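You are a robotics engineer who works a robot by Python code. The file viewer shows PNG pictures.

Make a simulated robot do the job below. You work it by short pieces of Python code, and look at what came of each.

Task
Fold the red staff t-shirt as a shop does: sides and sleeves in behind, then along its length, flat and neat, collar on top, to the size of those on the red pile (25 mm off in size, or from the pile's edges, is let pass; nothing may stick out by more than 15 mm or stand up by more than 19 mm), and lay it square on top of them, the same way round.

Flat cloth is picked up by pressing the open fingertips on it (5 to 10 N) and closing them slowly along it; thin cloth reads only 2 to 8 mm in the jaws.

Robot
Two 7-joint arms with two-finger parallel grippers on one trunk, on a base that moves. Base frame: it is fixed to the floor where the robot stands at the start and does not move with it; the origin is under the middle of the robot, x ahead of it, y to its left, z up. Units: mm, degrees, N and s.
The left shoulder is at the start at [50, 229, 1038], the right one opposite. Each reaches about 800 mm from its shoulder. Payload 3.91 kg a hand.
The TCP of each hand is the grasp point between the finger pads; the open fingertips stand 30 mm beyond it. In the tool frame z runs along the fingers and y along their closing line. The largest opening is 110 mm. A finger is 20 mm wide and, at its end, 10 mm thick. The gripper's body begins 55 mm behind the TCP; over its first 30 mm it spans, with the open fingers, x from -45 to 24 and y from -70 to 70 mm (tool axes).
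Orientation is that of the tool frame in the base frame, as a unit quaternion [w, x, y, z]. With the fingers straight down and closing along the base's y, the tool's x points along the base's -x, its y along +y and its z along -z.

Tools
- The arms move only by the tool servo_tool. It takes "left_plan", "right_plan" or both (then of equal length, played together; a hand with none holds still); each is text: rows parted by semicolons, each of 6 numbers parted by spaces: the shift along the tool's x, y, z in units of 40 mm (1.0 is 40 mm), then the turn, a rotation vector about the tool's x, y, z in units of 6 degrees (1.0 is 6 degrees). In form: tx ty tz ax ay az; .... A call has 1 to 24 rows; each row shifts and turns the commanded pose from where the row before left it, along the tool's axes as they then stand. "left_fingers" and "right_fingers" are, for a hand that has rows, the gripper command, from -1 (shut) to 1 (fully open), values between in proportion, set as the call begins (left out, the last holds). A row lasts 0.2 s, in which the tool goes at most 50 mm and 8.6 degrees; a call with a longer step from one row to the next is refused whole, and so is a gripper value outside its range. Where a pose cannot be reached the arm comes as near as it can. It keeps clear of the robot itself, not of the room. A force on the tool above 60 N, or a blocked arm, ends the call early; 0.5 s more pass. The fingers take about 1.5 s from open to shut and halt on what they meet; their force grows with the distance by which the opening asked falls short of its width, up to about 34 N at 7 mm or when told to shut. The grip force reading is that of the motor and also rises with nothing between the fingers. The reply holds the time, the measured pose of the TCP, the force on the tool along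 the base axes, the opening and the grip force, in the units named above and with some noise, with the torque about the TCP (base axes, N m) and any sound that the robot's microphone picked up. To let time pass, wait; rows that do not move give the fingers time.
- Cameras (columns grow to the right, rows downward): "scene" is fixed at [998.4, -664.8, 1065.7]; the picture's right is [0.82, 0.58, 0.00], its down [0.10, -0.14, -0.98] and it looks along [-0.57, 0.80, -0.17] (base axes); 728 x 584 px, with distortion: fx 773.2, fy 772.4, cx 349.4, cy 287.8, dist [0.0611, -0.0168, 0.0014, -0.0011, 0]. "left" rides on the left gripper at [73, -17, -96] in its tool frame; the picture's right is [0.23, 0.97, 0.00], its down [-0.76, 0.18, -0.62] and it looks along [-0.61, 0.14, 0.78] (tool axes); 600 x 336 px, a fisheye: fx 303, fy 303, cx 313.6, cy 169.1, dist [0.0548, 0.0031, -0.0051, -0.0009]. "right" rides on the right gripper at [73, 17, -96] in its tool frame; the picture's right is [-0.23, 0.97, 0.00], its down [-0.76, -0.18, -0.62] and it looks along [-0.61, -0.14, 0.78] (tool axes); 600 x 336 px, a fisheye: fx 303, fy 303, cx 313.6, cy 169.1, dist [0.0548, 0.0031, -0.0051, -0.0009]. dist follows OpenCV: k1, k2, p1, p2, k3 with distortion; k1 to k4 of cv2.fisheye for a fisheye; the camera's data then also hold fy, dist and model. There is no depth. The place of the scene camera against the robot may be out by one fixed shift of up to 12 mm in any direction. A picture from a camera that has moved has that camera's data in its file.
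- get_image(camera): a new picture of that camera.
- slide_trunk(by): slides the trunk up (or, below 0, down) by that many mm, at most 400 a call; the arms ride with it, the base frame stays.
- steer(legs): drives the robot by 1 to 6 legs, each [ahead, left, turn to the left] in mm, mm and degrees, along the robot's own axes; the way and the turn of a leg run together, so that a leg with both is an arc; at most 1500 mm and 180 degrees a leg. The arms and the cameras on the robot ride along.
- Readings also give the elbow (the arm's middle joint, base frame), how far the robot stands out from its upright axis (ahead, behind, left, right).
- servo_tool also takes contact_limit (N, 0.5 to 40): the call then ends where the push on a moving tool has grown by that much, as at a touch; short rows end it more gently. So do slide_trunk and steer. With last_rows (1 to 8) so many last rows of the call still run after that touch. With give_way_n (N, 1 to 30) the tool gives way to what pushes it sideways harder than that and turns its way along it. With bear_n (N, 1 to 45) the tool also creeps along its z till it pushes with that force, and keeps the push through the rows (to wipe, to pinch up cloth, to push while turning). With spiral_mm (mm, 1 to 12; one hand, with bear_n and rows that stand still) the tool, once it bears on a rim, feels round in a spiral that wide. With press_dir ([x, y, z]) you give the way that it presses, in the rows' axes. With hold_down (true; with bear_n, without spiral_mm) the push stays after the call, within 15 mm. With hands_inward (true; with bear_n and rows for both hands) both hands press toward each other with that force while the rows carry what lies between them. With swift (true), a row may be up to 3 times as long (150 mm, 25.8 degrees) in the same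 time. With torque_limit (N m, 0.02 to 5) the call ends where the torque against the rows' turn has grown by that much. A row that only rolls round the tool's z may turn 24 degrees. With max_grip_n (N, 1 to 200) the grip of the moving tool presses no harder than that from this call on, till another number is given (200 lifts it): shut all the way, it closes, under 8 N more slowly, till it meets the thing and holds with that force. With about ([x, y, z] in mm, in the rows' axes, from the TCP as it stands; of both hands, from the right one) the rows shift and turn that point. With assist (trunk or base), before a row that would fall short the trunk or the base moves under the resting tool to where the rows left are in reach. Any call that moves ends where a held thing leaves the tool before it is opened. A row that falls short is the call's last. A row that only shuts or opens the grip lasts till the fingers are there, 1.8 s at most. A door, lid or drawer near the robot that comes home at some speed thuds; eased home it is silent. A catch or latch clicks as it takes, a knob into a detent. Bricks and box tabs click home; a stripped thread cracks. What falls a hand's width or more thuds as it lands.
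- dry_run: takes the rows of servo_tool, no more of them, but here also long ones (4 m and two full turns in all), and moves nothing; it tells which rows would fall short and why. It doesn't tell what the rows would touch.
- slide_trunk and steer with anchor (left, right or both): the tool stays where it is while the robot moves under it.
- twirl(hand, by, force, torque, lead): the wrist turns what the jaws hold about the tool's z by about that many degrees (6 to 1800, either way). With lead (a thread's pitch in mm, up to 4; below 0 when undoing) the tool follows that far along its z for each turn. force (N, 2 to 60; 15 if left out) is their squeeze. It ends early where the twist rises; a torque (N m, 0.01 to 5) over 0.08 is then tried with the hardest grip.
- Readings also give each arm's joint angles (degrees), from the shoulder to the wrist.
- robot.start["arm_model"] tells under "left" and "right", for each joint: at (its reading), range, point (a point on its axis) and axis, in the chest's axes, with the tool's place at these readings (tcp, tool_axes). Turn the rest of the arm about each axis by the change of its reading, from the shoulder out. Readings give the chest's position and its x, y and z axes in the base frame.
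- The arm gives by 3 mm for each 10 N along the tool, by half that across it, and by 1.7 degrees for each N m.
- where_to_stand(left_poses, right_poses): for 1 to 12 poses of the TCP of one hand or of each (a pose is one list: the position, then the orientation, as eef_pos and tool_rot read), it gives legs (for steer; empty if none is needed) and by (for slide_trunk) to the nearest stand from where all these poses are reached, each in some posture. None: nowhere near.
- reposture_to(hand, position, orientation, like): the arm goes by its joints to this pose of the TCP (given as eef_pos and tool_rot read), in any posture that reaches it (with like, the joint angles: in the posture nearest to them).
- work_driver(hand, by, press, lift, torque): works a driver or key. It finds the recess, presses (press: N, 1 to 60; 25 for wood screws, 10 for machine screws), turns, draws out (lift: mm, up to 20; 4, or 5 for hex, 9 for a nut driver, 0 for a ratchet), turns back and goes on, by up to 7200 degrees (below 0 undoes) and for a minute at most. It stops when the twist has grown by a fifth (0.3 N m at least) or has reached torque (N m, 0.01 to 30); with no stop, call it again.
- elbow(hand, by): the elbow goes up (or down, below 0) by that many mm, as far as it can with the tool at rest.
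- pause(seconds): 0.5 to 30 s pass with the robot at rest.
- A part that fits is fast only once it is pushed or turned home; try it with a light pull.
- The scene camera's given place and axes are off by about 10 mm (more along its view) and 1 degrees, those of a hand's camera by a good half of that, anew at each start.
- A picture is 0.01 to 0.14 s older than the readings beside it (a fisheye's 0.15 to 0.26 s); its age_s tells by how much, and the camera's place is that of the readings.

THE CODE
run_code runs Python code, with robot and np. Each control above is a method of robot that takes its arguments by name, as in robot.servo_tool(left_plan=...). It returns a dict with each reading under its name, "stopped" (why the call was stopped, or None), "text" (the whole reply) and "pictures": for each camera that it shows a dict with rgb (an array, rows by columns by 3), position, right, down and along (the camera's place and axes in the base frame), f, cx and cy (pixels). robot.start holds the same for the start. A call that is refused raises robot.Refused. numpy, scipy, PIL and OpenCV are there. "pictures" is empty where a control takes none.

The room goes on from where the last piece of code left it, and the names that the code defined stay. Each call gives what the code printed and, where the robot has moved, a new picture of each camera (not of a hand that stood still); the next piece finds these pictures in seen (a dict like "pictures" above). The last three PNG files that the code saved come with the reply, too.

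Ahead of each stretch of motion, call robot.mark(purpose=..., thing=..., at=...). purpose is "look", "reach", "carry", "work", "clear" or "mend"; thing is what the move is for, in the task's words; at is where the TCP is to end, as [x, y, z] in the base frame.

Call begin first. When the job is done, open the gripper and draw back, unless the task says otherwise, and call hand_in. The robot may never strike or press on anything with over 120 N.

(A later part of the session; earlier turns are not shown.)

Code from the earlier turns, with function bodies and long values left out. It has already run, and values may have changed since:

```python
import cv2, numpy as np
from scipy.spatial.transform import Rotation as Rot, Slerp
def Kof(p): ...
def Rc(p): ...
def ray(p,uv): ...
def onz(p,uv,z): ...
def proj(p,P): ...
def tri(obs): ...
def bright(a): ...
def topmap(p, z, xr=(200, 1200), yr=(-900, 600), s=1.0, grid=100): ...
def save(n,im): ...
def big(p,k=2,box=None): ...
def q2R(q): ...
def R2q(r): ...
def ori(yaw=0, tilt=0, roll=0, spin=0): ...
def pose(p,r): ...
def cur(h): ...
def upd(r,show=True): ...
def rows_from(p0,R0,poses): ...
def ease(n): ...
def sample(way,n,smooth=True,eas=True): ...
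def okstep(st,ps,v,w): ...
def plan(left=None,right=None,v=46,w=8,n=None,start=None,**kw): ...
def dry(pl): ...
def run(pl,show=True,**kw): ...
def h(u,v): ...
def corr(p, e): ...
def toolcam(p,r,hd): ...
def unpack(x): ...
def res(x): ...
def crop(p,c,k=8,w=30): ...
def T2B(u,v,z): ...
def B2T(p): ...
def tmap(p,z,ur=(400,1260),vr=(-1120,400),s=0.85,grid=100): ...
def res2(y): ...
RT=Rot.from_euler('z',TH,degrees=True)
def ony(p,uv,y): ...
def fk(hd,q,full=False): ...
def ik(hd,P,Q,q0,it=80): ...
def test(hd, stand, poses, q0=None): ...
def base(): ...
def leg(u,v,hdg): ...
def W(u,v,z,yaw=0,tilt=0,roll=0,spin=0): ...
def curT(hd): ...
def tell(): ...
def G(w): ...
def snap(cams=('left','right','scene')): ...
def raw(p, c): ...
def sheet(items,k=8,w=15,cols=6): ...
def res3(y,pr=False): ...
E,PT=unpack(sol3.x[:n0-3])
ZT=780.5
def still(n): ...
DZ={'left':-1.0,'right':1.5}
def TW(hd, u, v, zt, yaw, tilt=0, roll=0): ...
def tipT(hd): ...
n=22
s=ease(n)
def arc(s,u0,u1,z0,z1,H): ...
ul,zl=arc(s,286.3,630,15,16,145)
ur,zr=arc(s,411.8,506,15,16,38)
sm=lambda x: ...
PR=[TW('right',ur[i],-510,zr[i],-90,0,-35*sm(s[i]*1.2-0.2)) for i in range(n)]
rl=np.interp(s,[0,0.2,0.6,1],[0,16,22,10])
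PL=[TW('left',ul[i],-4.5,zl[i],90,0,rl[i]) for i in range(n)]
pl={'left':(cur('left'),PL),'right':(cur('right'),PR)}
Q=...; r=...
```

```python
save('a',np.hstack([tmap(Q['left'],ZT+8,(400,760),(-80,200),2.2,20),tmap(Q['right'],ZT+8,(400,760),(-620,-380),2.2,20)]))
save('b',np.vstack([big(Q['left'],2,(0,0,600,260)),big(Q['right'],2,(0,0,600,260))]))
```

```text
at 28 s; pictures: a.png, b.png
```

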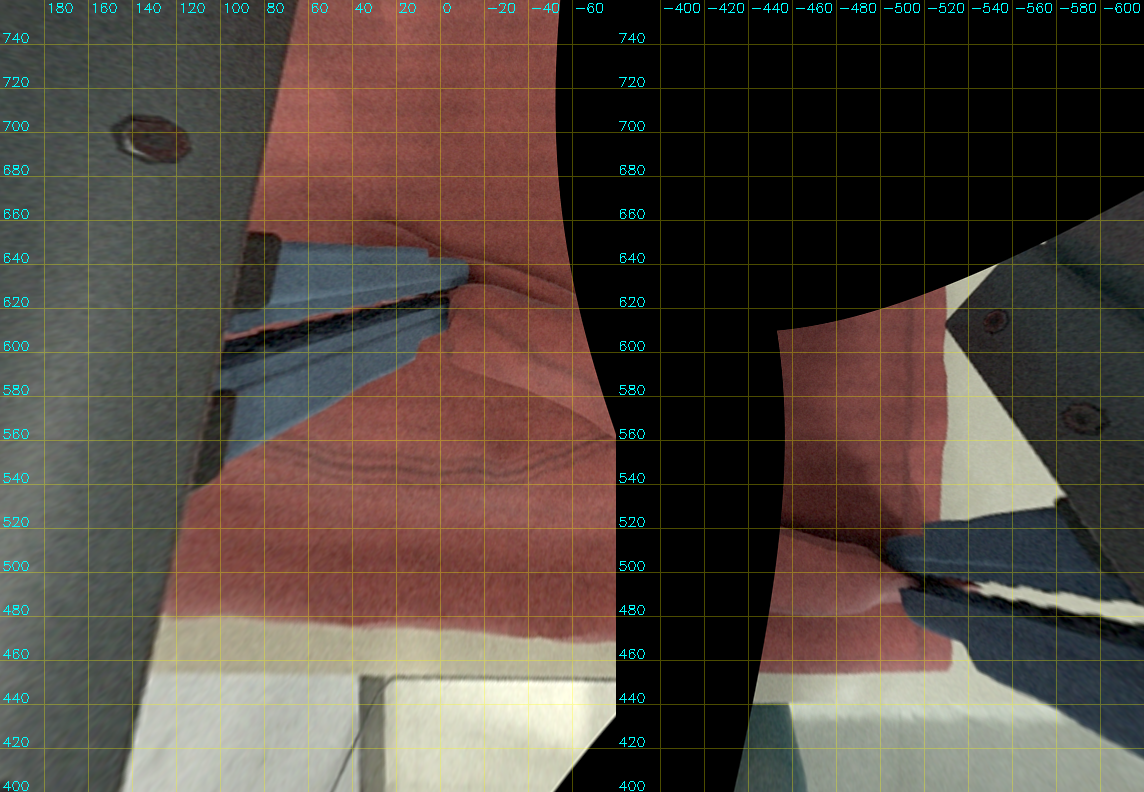

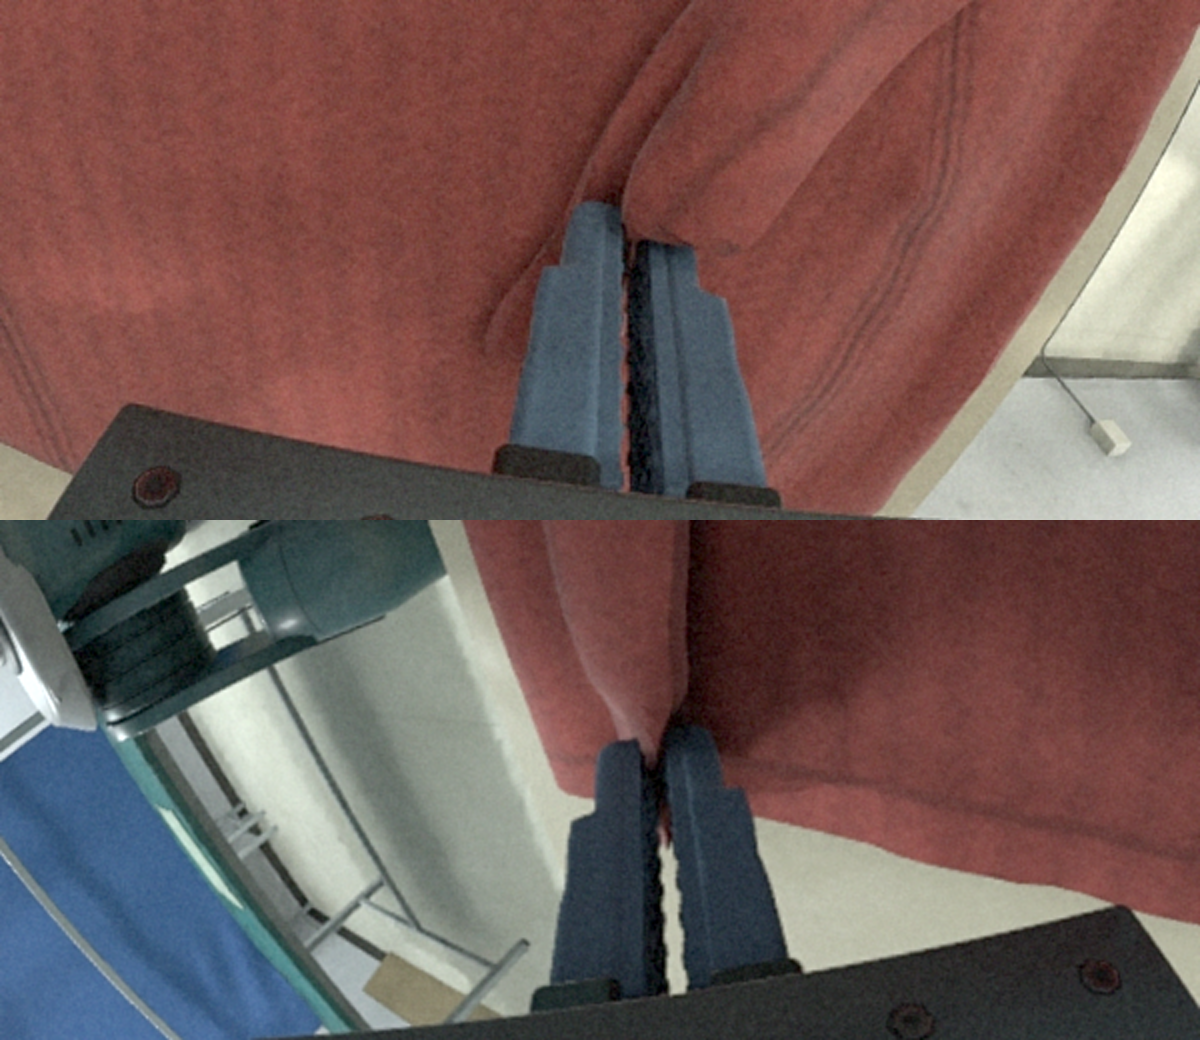

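```python
pl=plan(left=[TW('left',642,-4.5,15,90,0,6)],right=[TW('right',522,-510,16,-90,0,-30)],v=12)
r=run(pl,show=False)
robot.mark(purpose='clear',thing='near side of the red t-shirt',at=T2B(680,-4,825).tolist())
pl=plan(left=[TW('left',672,-4.5,15,90,0,-3)],right=[TW('right',548,-510,16,-90,0,-10)],n=5)
r=run(pl,left_fingers=G(30),right_fingers=G(30)); print(tipT('left'),tipT('right'))
Q=snap(); save('b',big(Q['scene'],2,(0,300,728,584)))
```

```text
t 30.7 stopped None base [109.2, -318.6, 7.0] chest [111.9, -316.0, 1168.8]
  left [665.8, 72.4, 824.3] [-0.02, 0.746, -0.666, 0.018] F [0.1, -0.1, 0.1] w 29.6 g 0.1 J [79.5, 34.0, -102.8, 51.8, -86.3, 67.0, -72.1]
  right [608.2, -443.7, 827.7] [-0.057, 0.664, 0.742, -0.067] F [-0.1, 0.2, 0.5] w 30.4 g 0.1 J [88.4, 31.8, -116.7, 81.9, -79.2, 69.5, -42.9]
[671.3  -4.3  14.8] [ 548.1 -510.5   16.2]
at 32 s; pictures: scene, right, left, b.png
```

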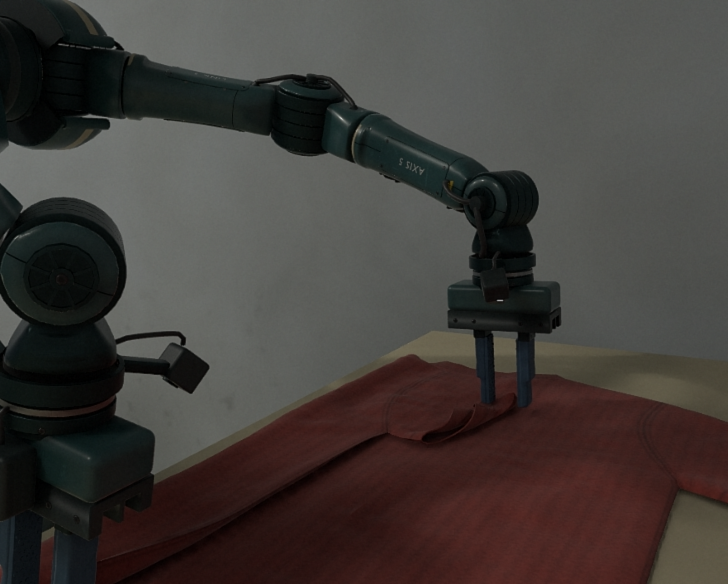

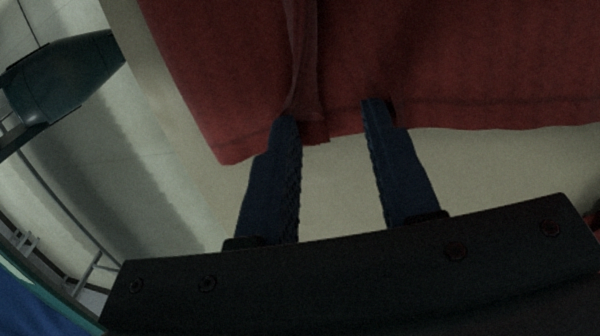

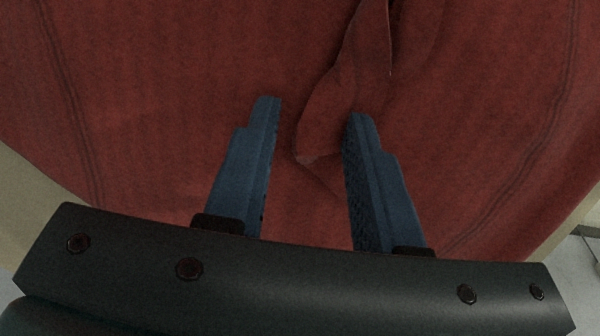

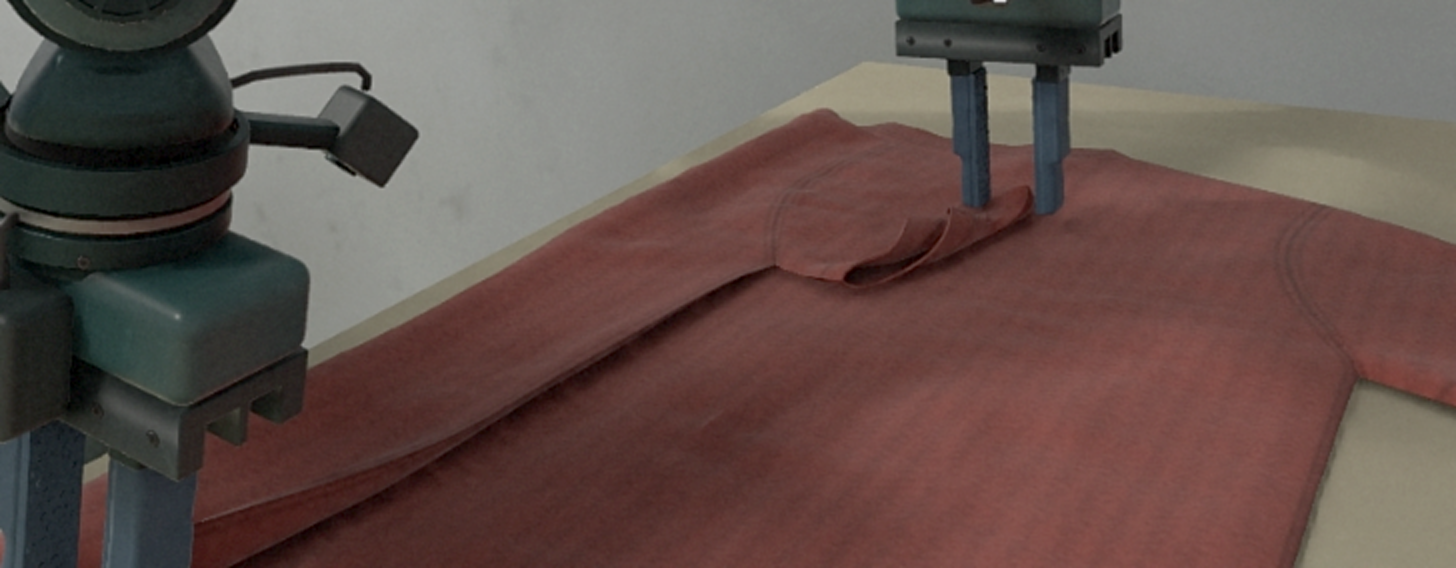

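```python
pl=plan(left=[TW('left',700,-4.5,12,90,0,-10),TW('left',738,-4.5,14,90,0,-19),TW('left',745,-4.5,70,90,0,-25)],right=[TW('right',570,-510,11,-90,0,-2),TW('right',603,-510,11,-90,0,0),TW('right',625,-510,70,-90,0,0)],v=14)
r=dry(pl)
if 'fall short' not in r['text']:
    robot.mark(purpose='work',thing='stroke the near flap of the red t-shirt flat',at=pl['left'][1][-1][0].tolist())
    r=run(pl); print(tipT('left'),tipT('right'))
    Q=snap(); save('b',big(Q['scene'],2,(0,300,728,584)))
    save('a',np.hstack([tmap(Q['left'],ZT+5,(400,1040),(-80,240),1.5,20),tmap(Q['right'],ZT+5,(400,1040),(-660,-380),1.5,20)]))
```

```text
every row is in reach
t 35.1 stopped None base [109.2, -318.6, 7.0] chest [111.9, -316.0, 1168.9]
  left [728.2, 79.4, 876.4] [-0.16, 0.729, -0.65, 0.142] F [0.2, 0.0, 0.3] w 29.6 g 0.2 J [83.2, 37.6, -102.2, 58.7, -97.1, 50.5, -64.0]
  right [679.0, -435.2, 882.4] [-0.001, 0.666, 0.746, 0.002] F [0.1, 0.1, -0.1] w 30.4 g 0.0 J [93.2, 29.5, -114.2, 74.9, -80.8, 68.9, -46.4]
[745.   -4.5  69.6] [ 624.8 -510.    70.4]
at 35 s; pictures: scene, right, left, b.png, a.png
```

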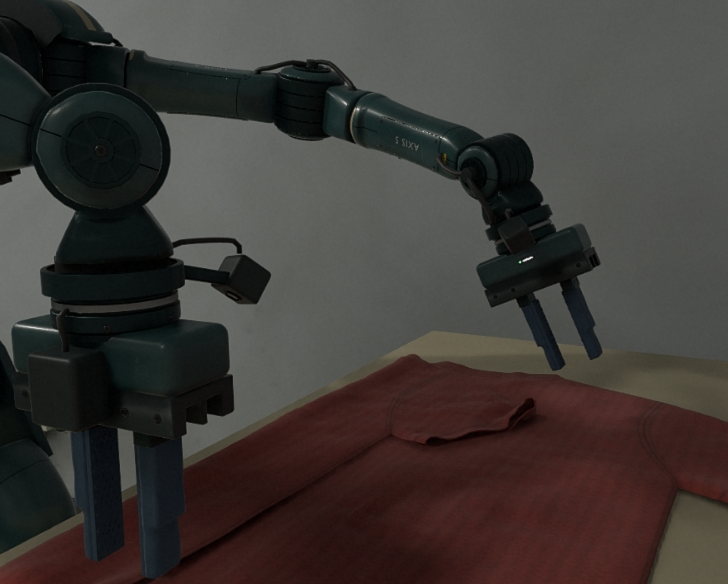

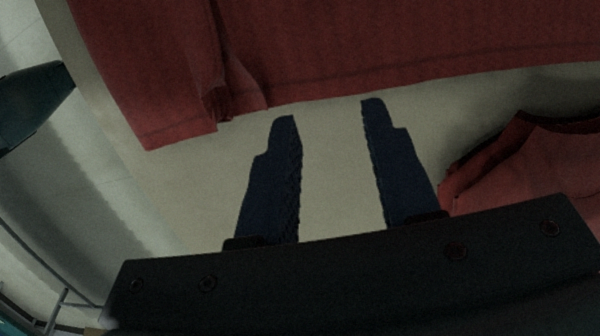

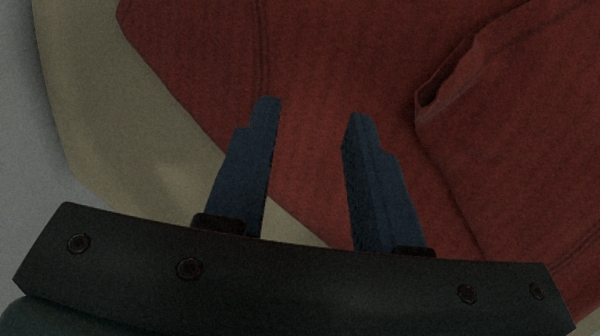

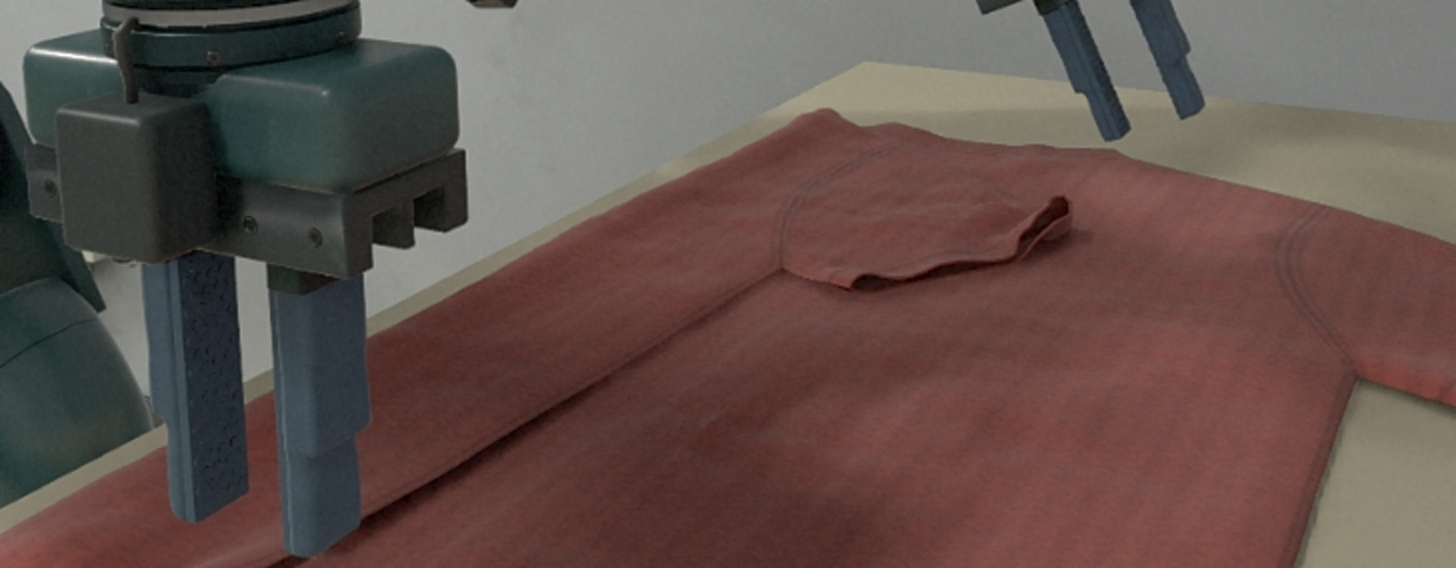

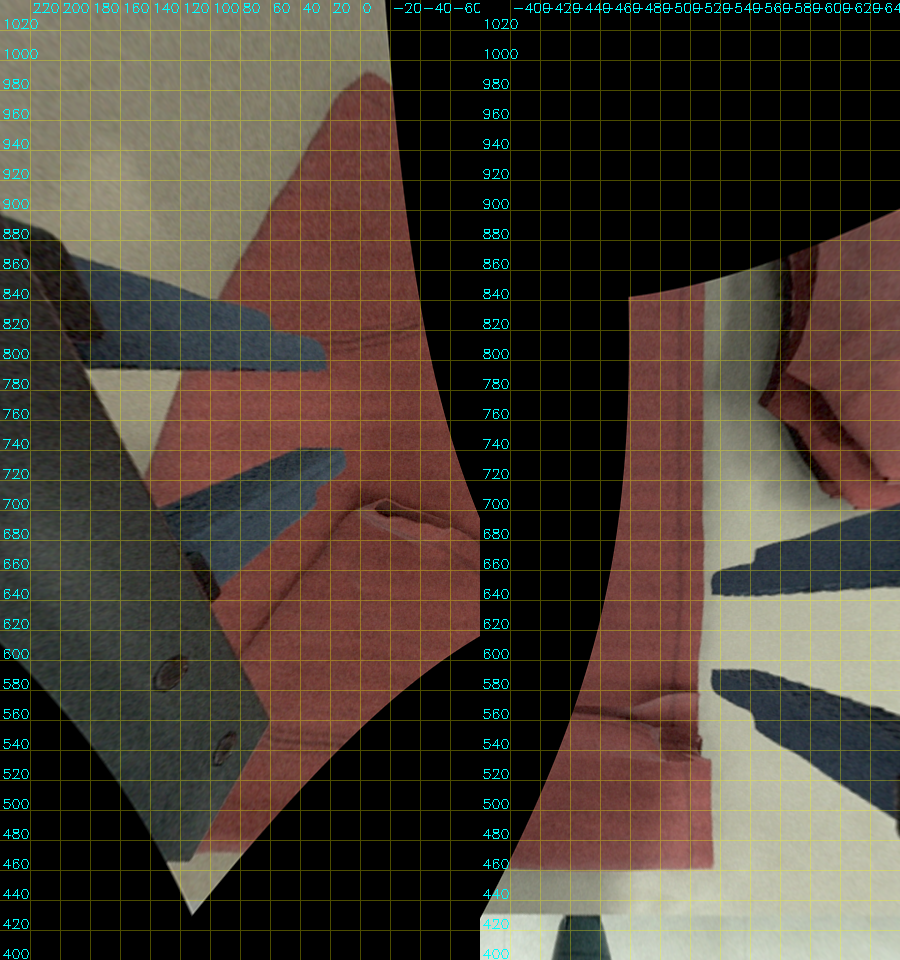

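```python
def avg(c,n=6):
    ps=[robot.get_image(camera=c)['pictures'][c] for i in range(n)]
    p=dict(ps[-1]); p['rgb']=np.mean([x['rgb'].astype(float) for x in ps],0); 
    for k in('position','right','down','along'): p[k]=np.mean([x[k] for x in ps],0)
    return corr(p,E[c])
def big2(p,k,box):
    a=np.array(p['rgb'],float)[box[1]:box[3],box[0]:box[2]]; a=np.clip(a/np.percentile(a,99.5),0,1)**0.8*255
    return cv2.resize(a.astype('uint8'),None,fx=k,fy=k,interpolation=cv2.INTER_CUBIC)
Q={c:avg(c) for c in('left','right','scene')}
save('a',big2(Q['right'],6,(120,0,320,160))); save('b',big2(Q['left'],6,(380,0,540,150))); save('c',big2(Q['scene'],6,(370,340,570,460)))
print(robot.get_image(camera='scene').get('t'))
```

```text
None
at 35 s; pictures: a.png, b.png, c.png
```

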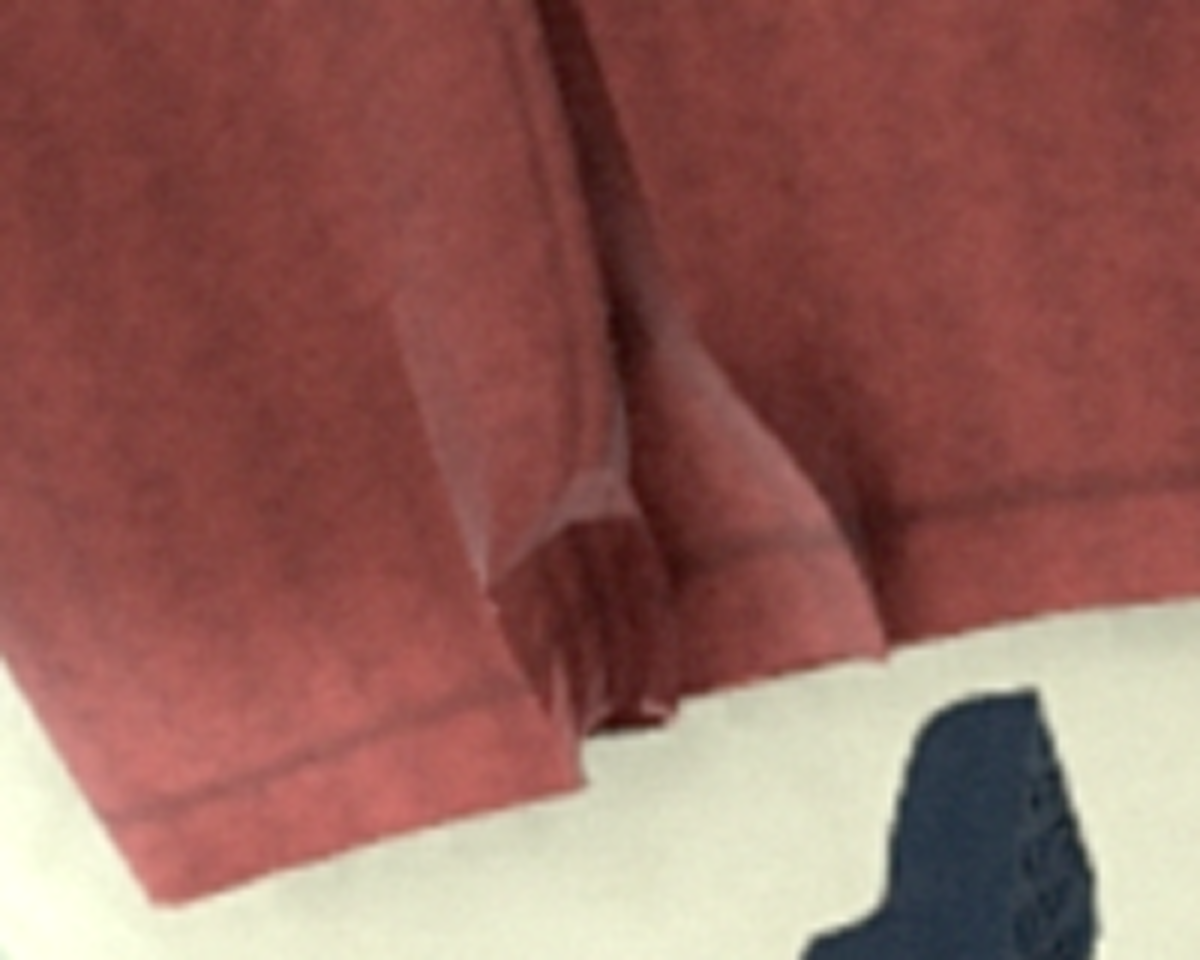

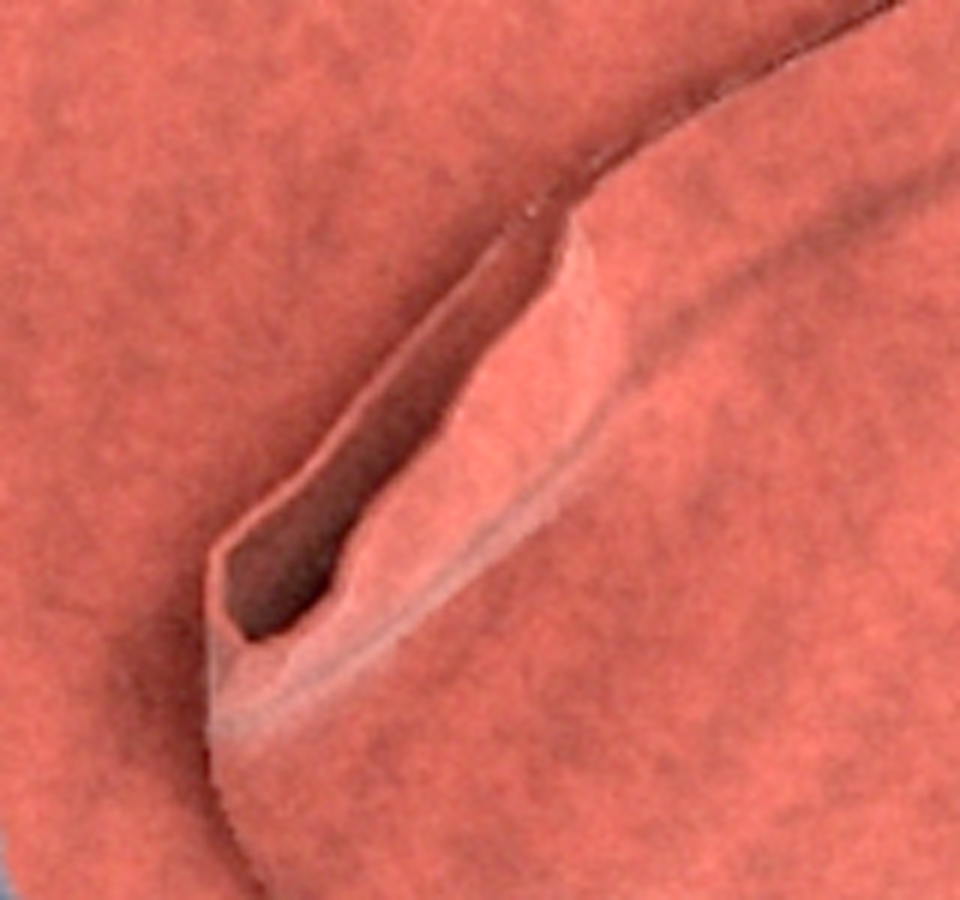

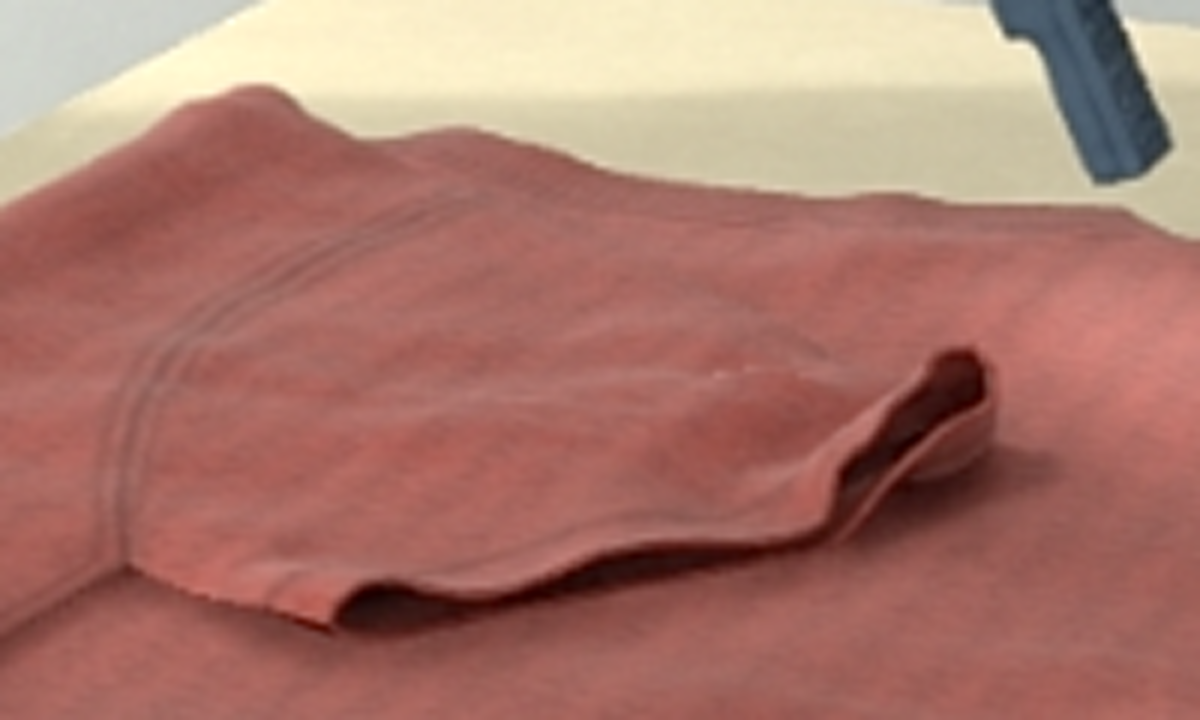

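```python
for nm,o in [('curl top',[(Q['scene'],(370+962/6,340+352/6)),(Q['left'],(380+240/6,635/6))]),('curl kink',[(Q['scene'],(370+835/6,340+510/6)),(Q['left'],(380+572/6,215/6))])]:
    X,e=tri(o); print(nm,B2T(X)-[0,0,ZT],e)
for nm,uv in [('armpit',(370+128/6,340+566/6)),('low',(370+335/6,340+628/6))]:
    print(nm,[B2T(onz(Q['scene'],uv,ZT+z)[0]) for z in(4,8)])
for nm,uv in [('curl top',(120+560/6,520/6)),('curl base',(120+582/6,785/6)),('ridge',(120+887/6,660/6)),('fold',(120+155/6,903/6))]:
    print(nm,[B2T(onz(Q['right'],uv,ZT+z)[0]) for z in(8,25)])
```

```text
curl top [701.  -19.3  30.3] [array([ 1.8, -0. ]), array([3.4, 0.3])]
curl kink [689.5 -61.4  13.2] [array([-0.7, -0.1]), array([-1.3, -0.2])]
armpit [array([ 585.8, -117.9,  784.5]), array([ 590.5, -127.5,  788.5])]
low [array([ 628.1, -127.6,  784.5]), array([ 632.3, -137. ,  788.5])]
curl top [array([ 547.2, -497.8,  788.5]), array([ 555. , -492.4,  805.5])]
curl base [array([ 535.2, -532.2,  788.5]), array([ 544.1, -523.7,  805.5])]
ridge [array([ 578.8, -525.3,  788.5]), array([ 583.8, -517.5,  805.5])]
fold [array([ 464.5, -533.1,  788.5]), array([ 479.7, -524.6,  805.5])]
at 35 s; pictures: none, as the robot has not moved
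```

```python
pl=plan(left=[TW('left',680,-16,55,90,0,-12),TW('left',662,-18,28,90,0,-10),TW('left',680,-18,17,90,0,-10),TW('left',700,-18,14,90,0,-10)],
        right=[TW('right',535,-508,55,-90),TW('right',515,-508,30,-90),TW('right',533,-508,17,-90),TW('right',553,-508,15,-90)],v=25)
r=dry(pl)
if 'fall short' not in r['text']:
    robot.mark(purpose='work',thing='press the curled corners of the red t-shirt flat',at=pl['left'][1][-1][0].tolist())
    r=run(pl,left_fingers=G(6),right_fingers=G(6))
    r=upd(robot.servo_tool(left_plan=still(8),right_plan=still(8),bear_n=8)); print(tipT('left'),tipT('right'))
    Q=snap(); save('c',big2(Q['scene'],6,(370,340,570,460)))
```

```text
every row is in reach
t 37.5 stopped None base [109.2, -318.6, 7.0] chest [111.8, -315.9, 1168.4]
  left [692.7, 61.6, 822.3] [-0.065, 0.744, -0.663, 0.057] F [0.2, -0.3, 0.5] w 6.8 g 0.1 J [78.7, 32.2, -102.1, 51.0, -89.8, 60.7, -69.7]
  right [607.2, -441.0, 826.7] [0.003, 0.667, 0.745, -0.001] F [-0.1, 0.1, 0.4] w 6.5 g 0.1 J [90.9, 34.7, -119.7, 91.5, -90.3, 61.0, -32.6]
t 39.3 stopped None base [109.2, -318.6, 7.0] chest [110.7, -316.2, 1168.7]
  left [695.5, 62.0, 813.7] [-0.068, 0.744, -0.662, 0.059] F [1.1, 0.7, 8.2] w 5.7 g 0.1 J [77.4, 30.8, -101.8, 48.3, -89.6, 59.6, -70.9]
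  right [607.4, -440.6, 816.9] [0.004, 0.667, 0.745, 0.001] F [0.1, -0.8, 8.4] w 6.5 g 0.4 J [89.6, 34.1, -119.9, 90.4, -91.1, 60.0, -32.5]
[703.4 -18.    4.7] [ 553.2 -507.4    4.9]
at 39 s; pictures: scene, right, left, c.png
```

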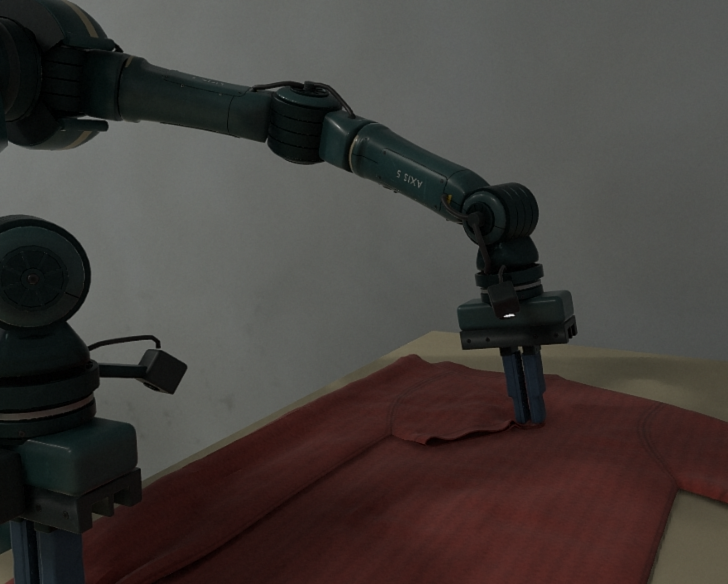

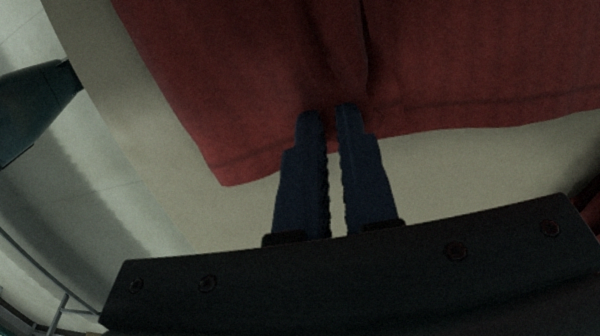

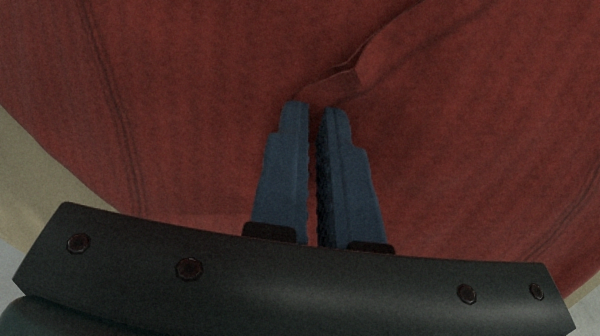

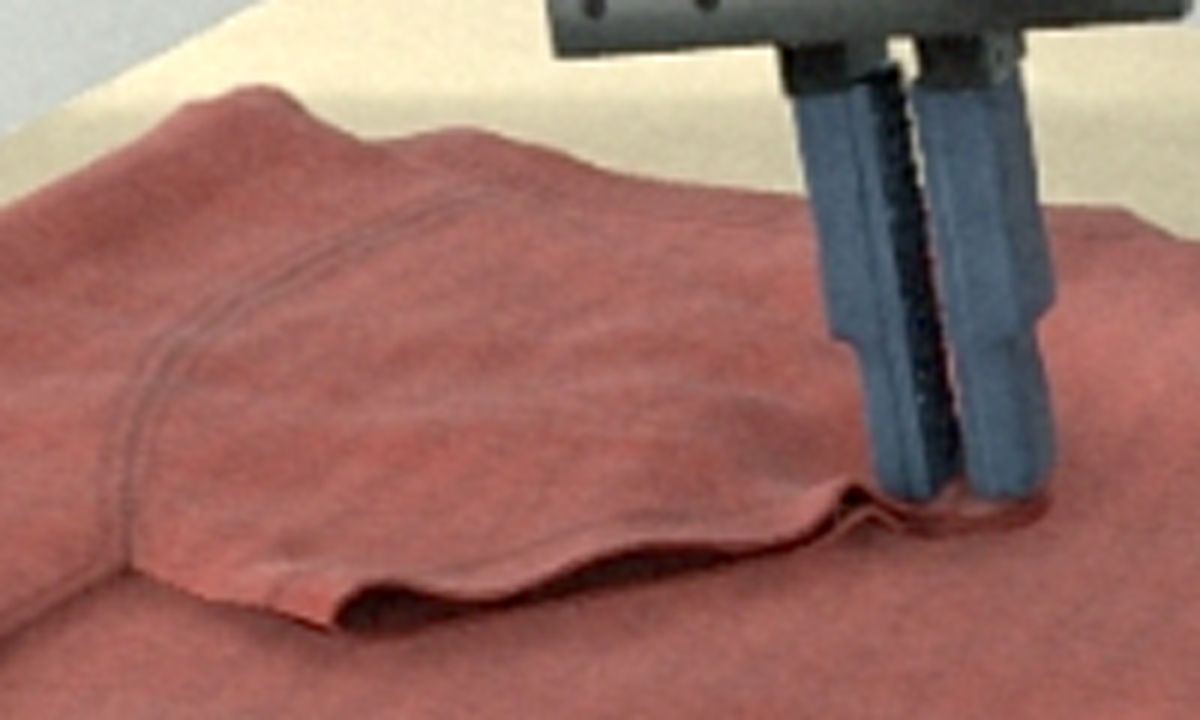

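```python
def viaStand(stand,p):
    # pose p (base frame) as it will be at 'stand' -> the same arm pose at the present stand
    b=base(); P=B2T(p[0]); o=RT.inv()*p[1]; Rd=Rot.from_euler('z',b[2]-stand[2],degrees=True)
    q=Rd.apply(P-[stand[0],stand[1],0])+[b[0],b[1],0]
    return (T2B(*q),RT*Rd*o)
gl=TW('left',942,-2,3,90); gr=TW('right',815,-509,3,-90)
print(robot.where_to_stand(left_poses=[pose(*gl)],right_poses=[pose(*gr)])['text'])
st2=(278,-270,-15,1168)
for hd,g in(('left',[(942,-2,813),(745,-2,960),(570,-2,826)]),('right',[(815,-509,813),(745,-509,860),(690,-509,826)])):
    test(hd,st2,[(p,ori(90 if hd=='left' else -90)) for p in g])
tl,tr=tipT('left'),tipT('right')
pl=plan(left=[TW('left',tl[0]-4,tl[1],40,90,0,-10),viaStand(st2,TW('left',942,-2,85,90))],right=[TW('right',tr[0],tr[1],40,-90),viaStand(st2,TW('right',815,-509,85,-90))],v=35)
r=dry(pl)
if 'fall short' not in r['text']:
    robot.mark(purpose='reach',thing='far sleeve tip and hem corner of the red t-shirt',at=TW('left',942,-2,85,90)[0].tolist())
    r=run(pl,left_fingers=G(40),right_fingers=G(40)); tell()
    Q={c:avg(c,3) for c in('left','right','scene')}
    save('c',big2(Q['scene'],6,(370,340,570,460))); save('a',tmap(Q['right'],ZT+6,(400,920),(-700,-280),2,20))
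```

```text
legs: None
by: None
left [942  -2 813] err 0.0 [  76.   41. -100.   42.  -83.   70.  -74.] elbow [ 290.  416. 1105.]
left [745  -2 960] err 0.2 [  96.   80. -100.  114.  -91.   86.  -41.] elbow [ 123.  531. 1172.]
left [570  -2 826] err 0.0 [  75.   94. -117.  140. -124.   64.  -20.] elbow [  46.  540. 1160.]
right [ 815 -509  813] err 0.0 [  81.    8. -111.   49.  -82.   68.  -65.] elbow [ 355. -256. 1114.]
right [ 745 -509  860] err 0.0 [  90.   23. -112.   80.  -86.   68.  -48.] elbow [ 343. -332. 1160.]
right [ 690 -509  826] err 0.0 [  87.   29. -115.   93.  -94.   64.  -39.] elbow [ 330. -362. 1147.]
every row is in reach
t 41.6 stopped None base [109.2, -318.6, 7.0] chest [112.0, -316.0, 1168.4]
  left [624.0, 178.6, 889.5] [0.002, 0.828, -0.561, 0.002] F [0.3, 0.2, 0.1] w 39.5 g 0.1 J [85.0, 46.8, -100.0, 53.3, -84.2, 77.0, -69.0]
  right [696.2, -338.3, 893.3] [-0.003, 0.557, 0.831, -0.005] F [0.1, -0.2, 0.0] w 40.7 g 0.0 J [90.3, 12.6, -109.5, 57.8, -78.7, 74.4, -61.8]
left uvz [640.3 106.  889.5] z-axis [0.0, -0.006, -1.0] yaw 105.2 elbow [ 346.6  117.1 1145.1]
right uvz [ 652.9 -415.8  893.3] z-axis [-0.011, -0.004, -1.0] yaw -74.2 elbow [ 434.  -601.7 1163.1]
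base [  72.  -329.     0.4]
at 42 s; pictures: scene, right, left, c.png, a.png
```

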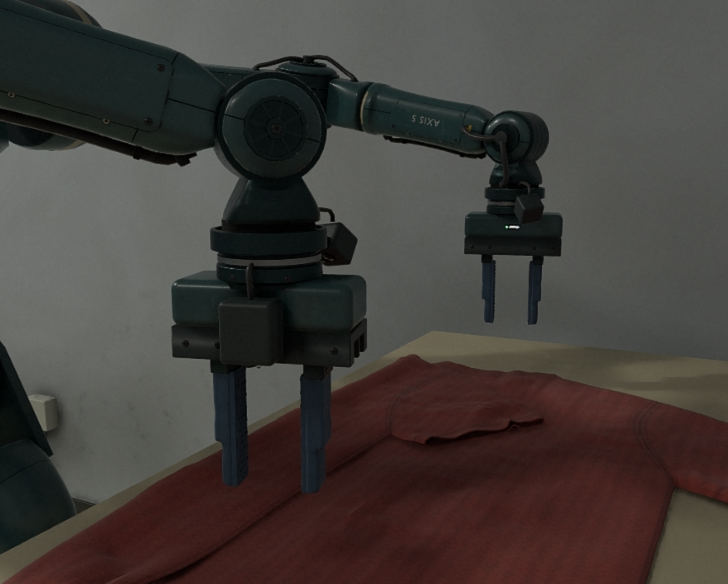

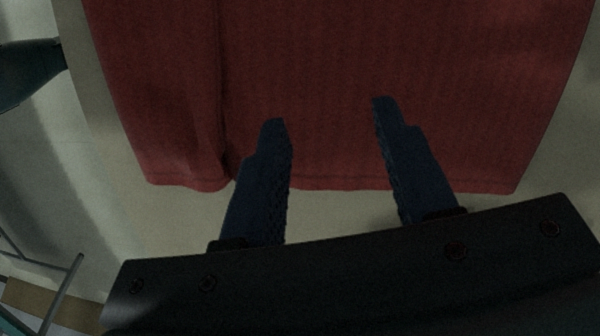

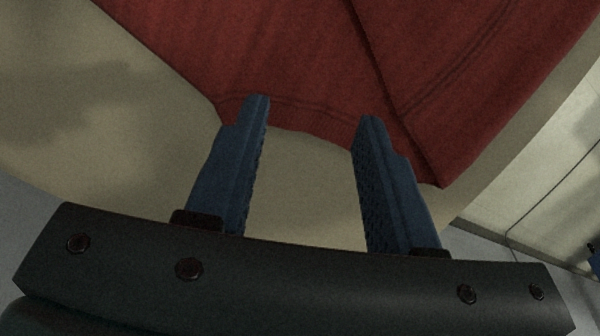

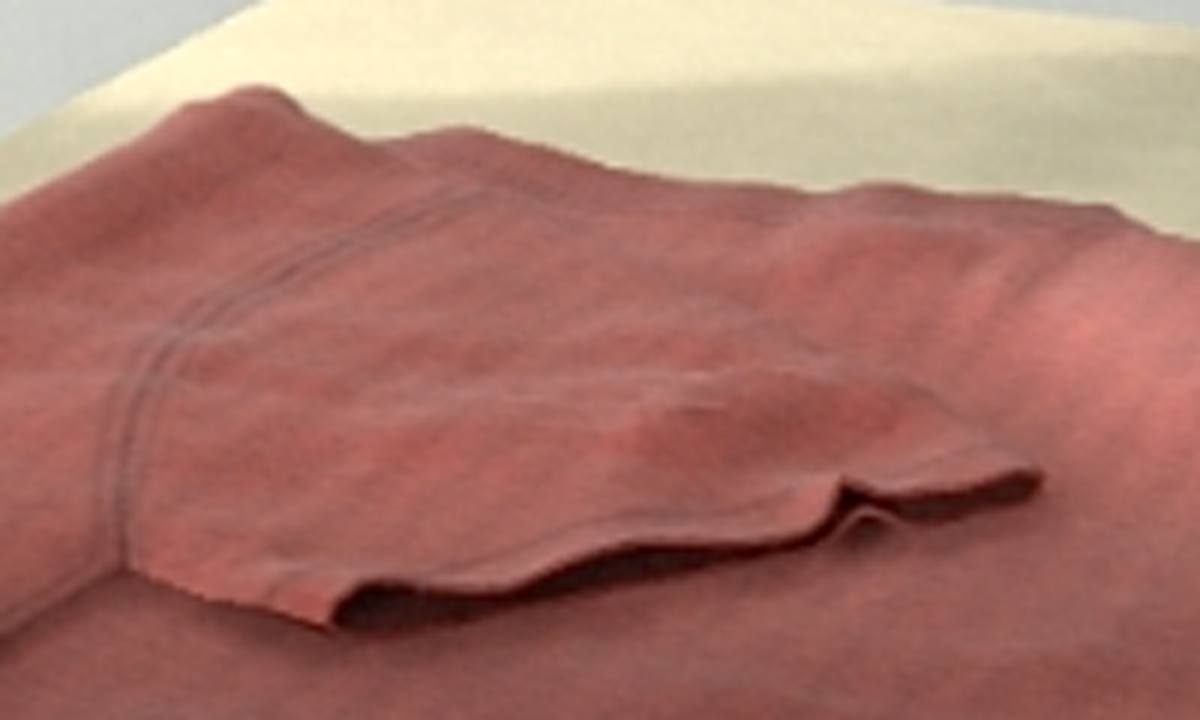

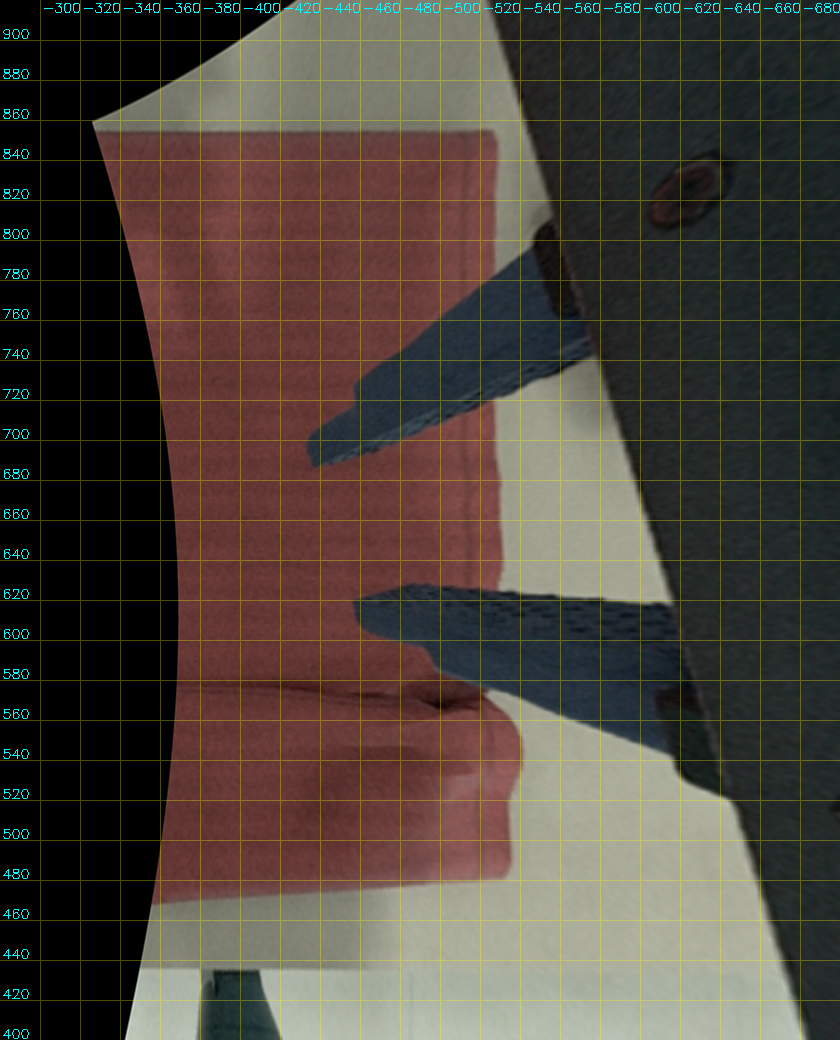

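```python
save('a',big2(Q['right'],6,(90,70,290,220))); save('b',big2(Q['scene'],4,(0,440,300,584))); save('c',tmap(Q['left'],ZT+5,(400,920),(-20,300),2,20))
for (ul_,ur_) in [(900,815),(920,800),(942,760),(942,790)]:
    print(ul_,ur_,robot.where_to_stand(left_poses=[pose(*TW('left',ul_,-2,3,90))],right_poses=[pose(*TW('right',ur_,-509,3,-90))])['text'].replace('\n',' '))
```

```text
900 815 legs: [[225.0, 75.0, 0.0]] by: -100.0
920 800 legs: [[225.0, 75.0, 0.0]] by: -100.0
942 760 legs: None by: None
942 790 legs: None by: None
at 42 s; pictures: scene, a.png, b.png, c.png
```

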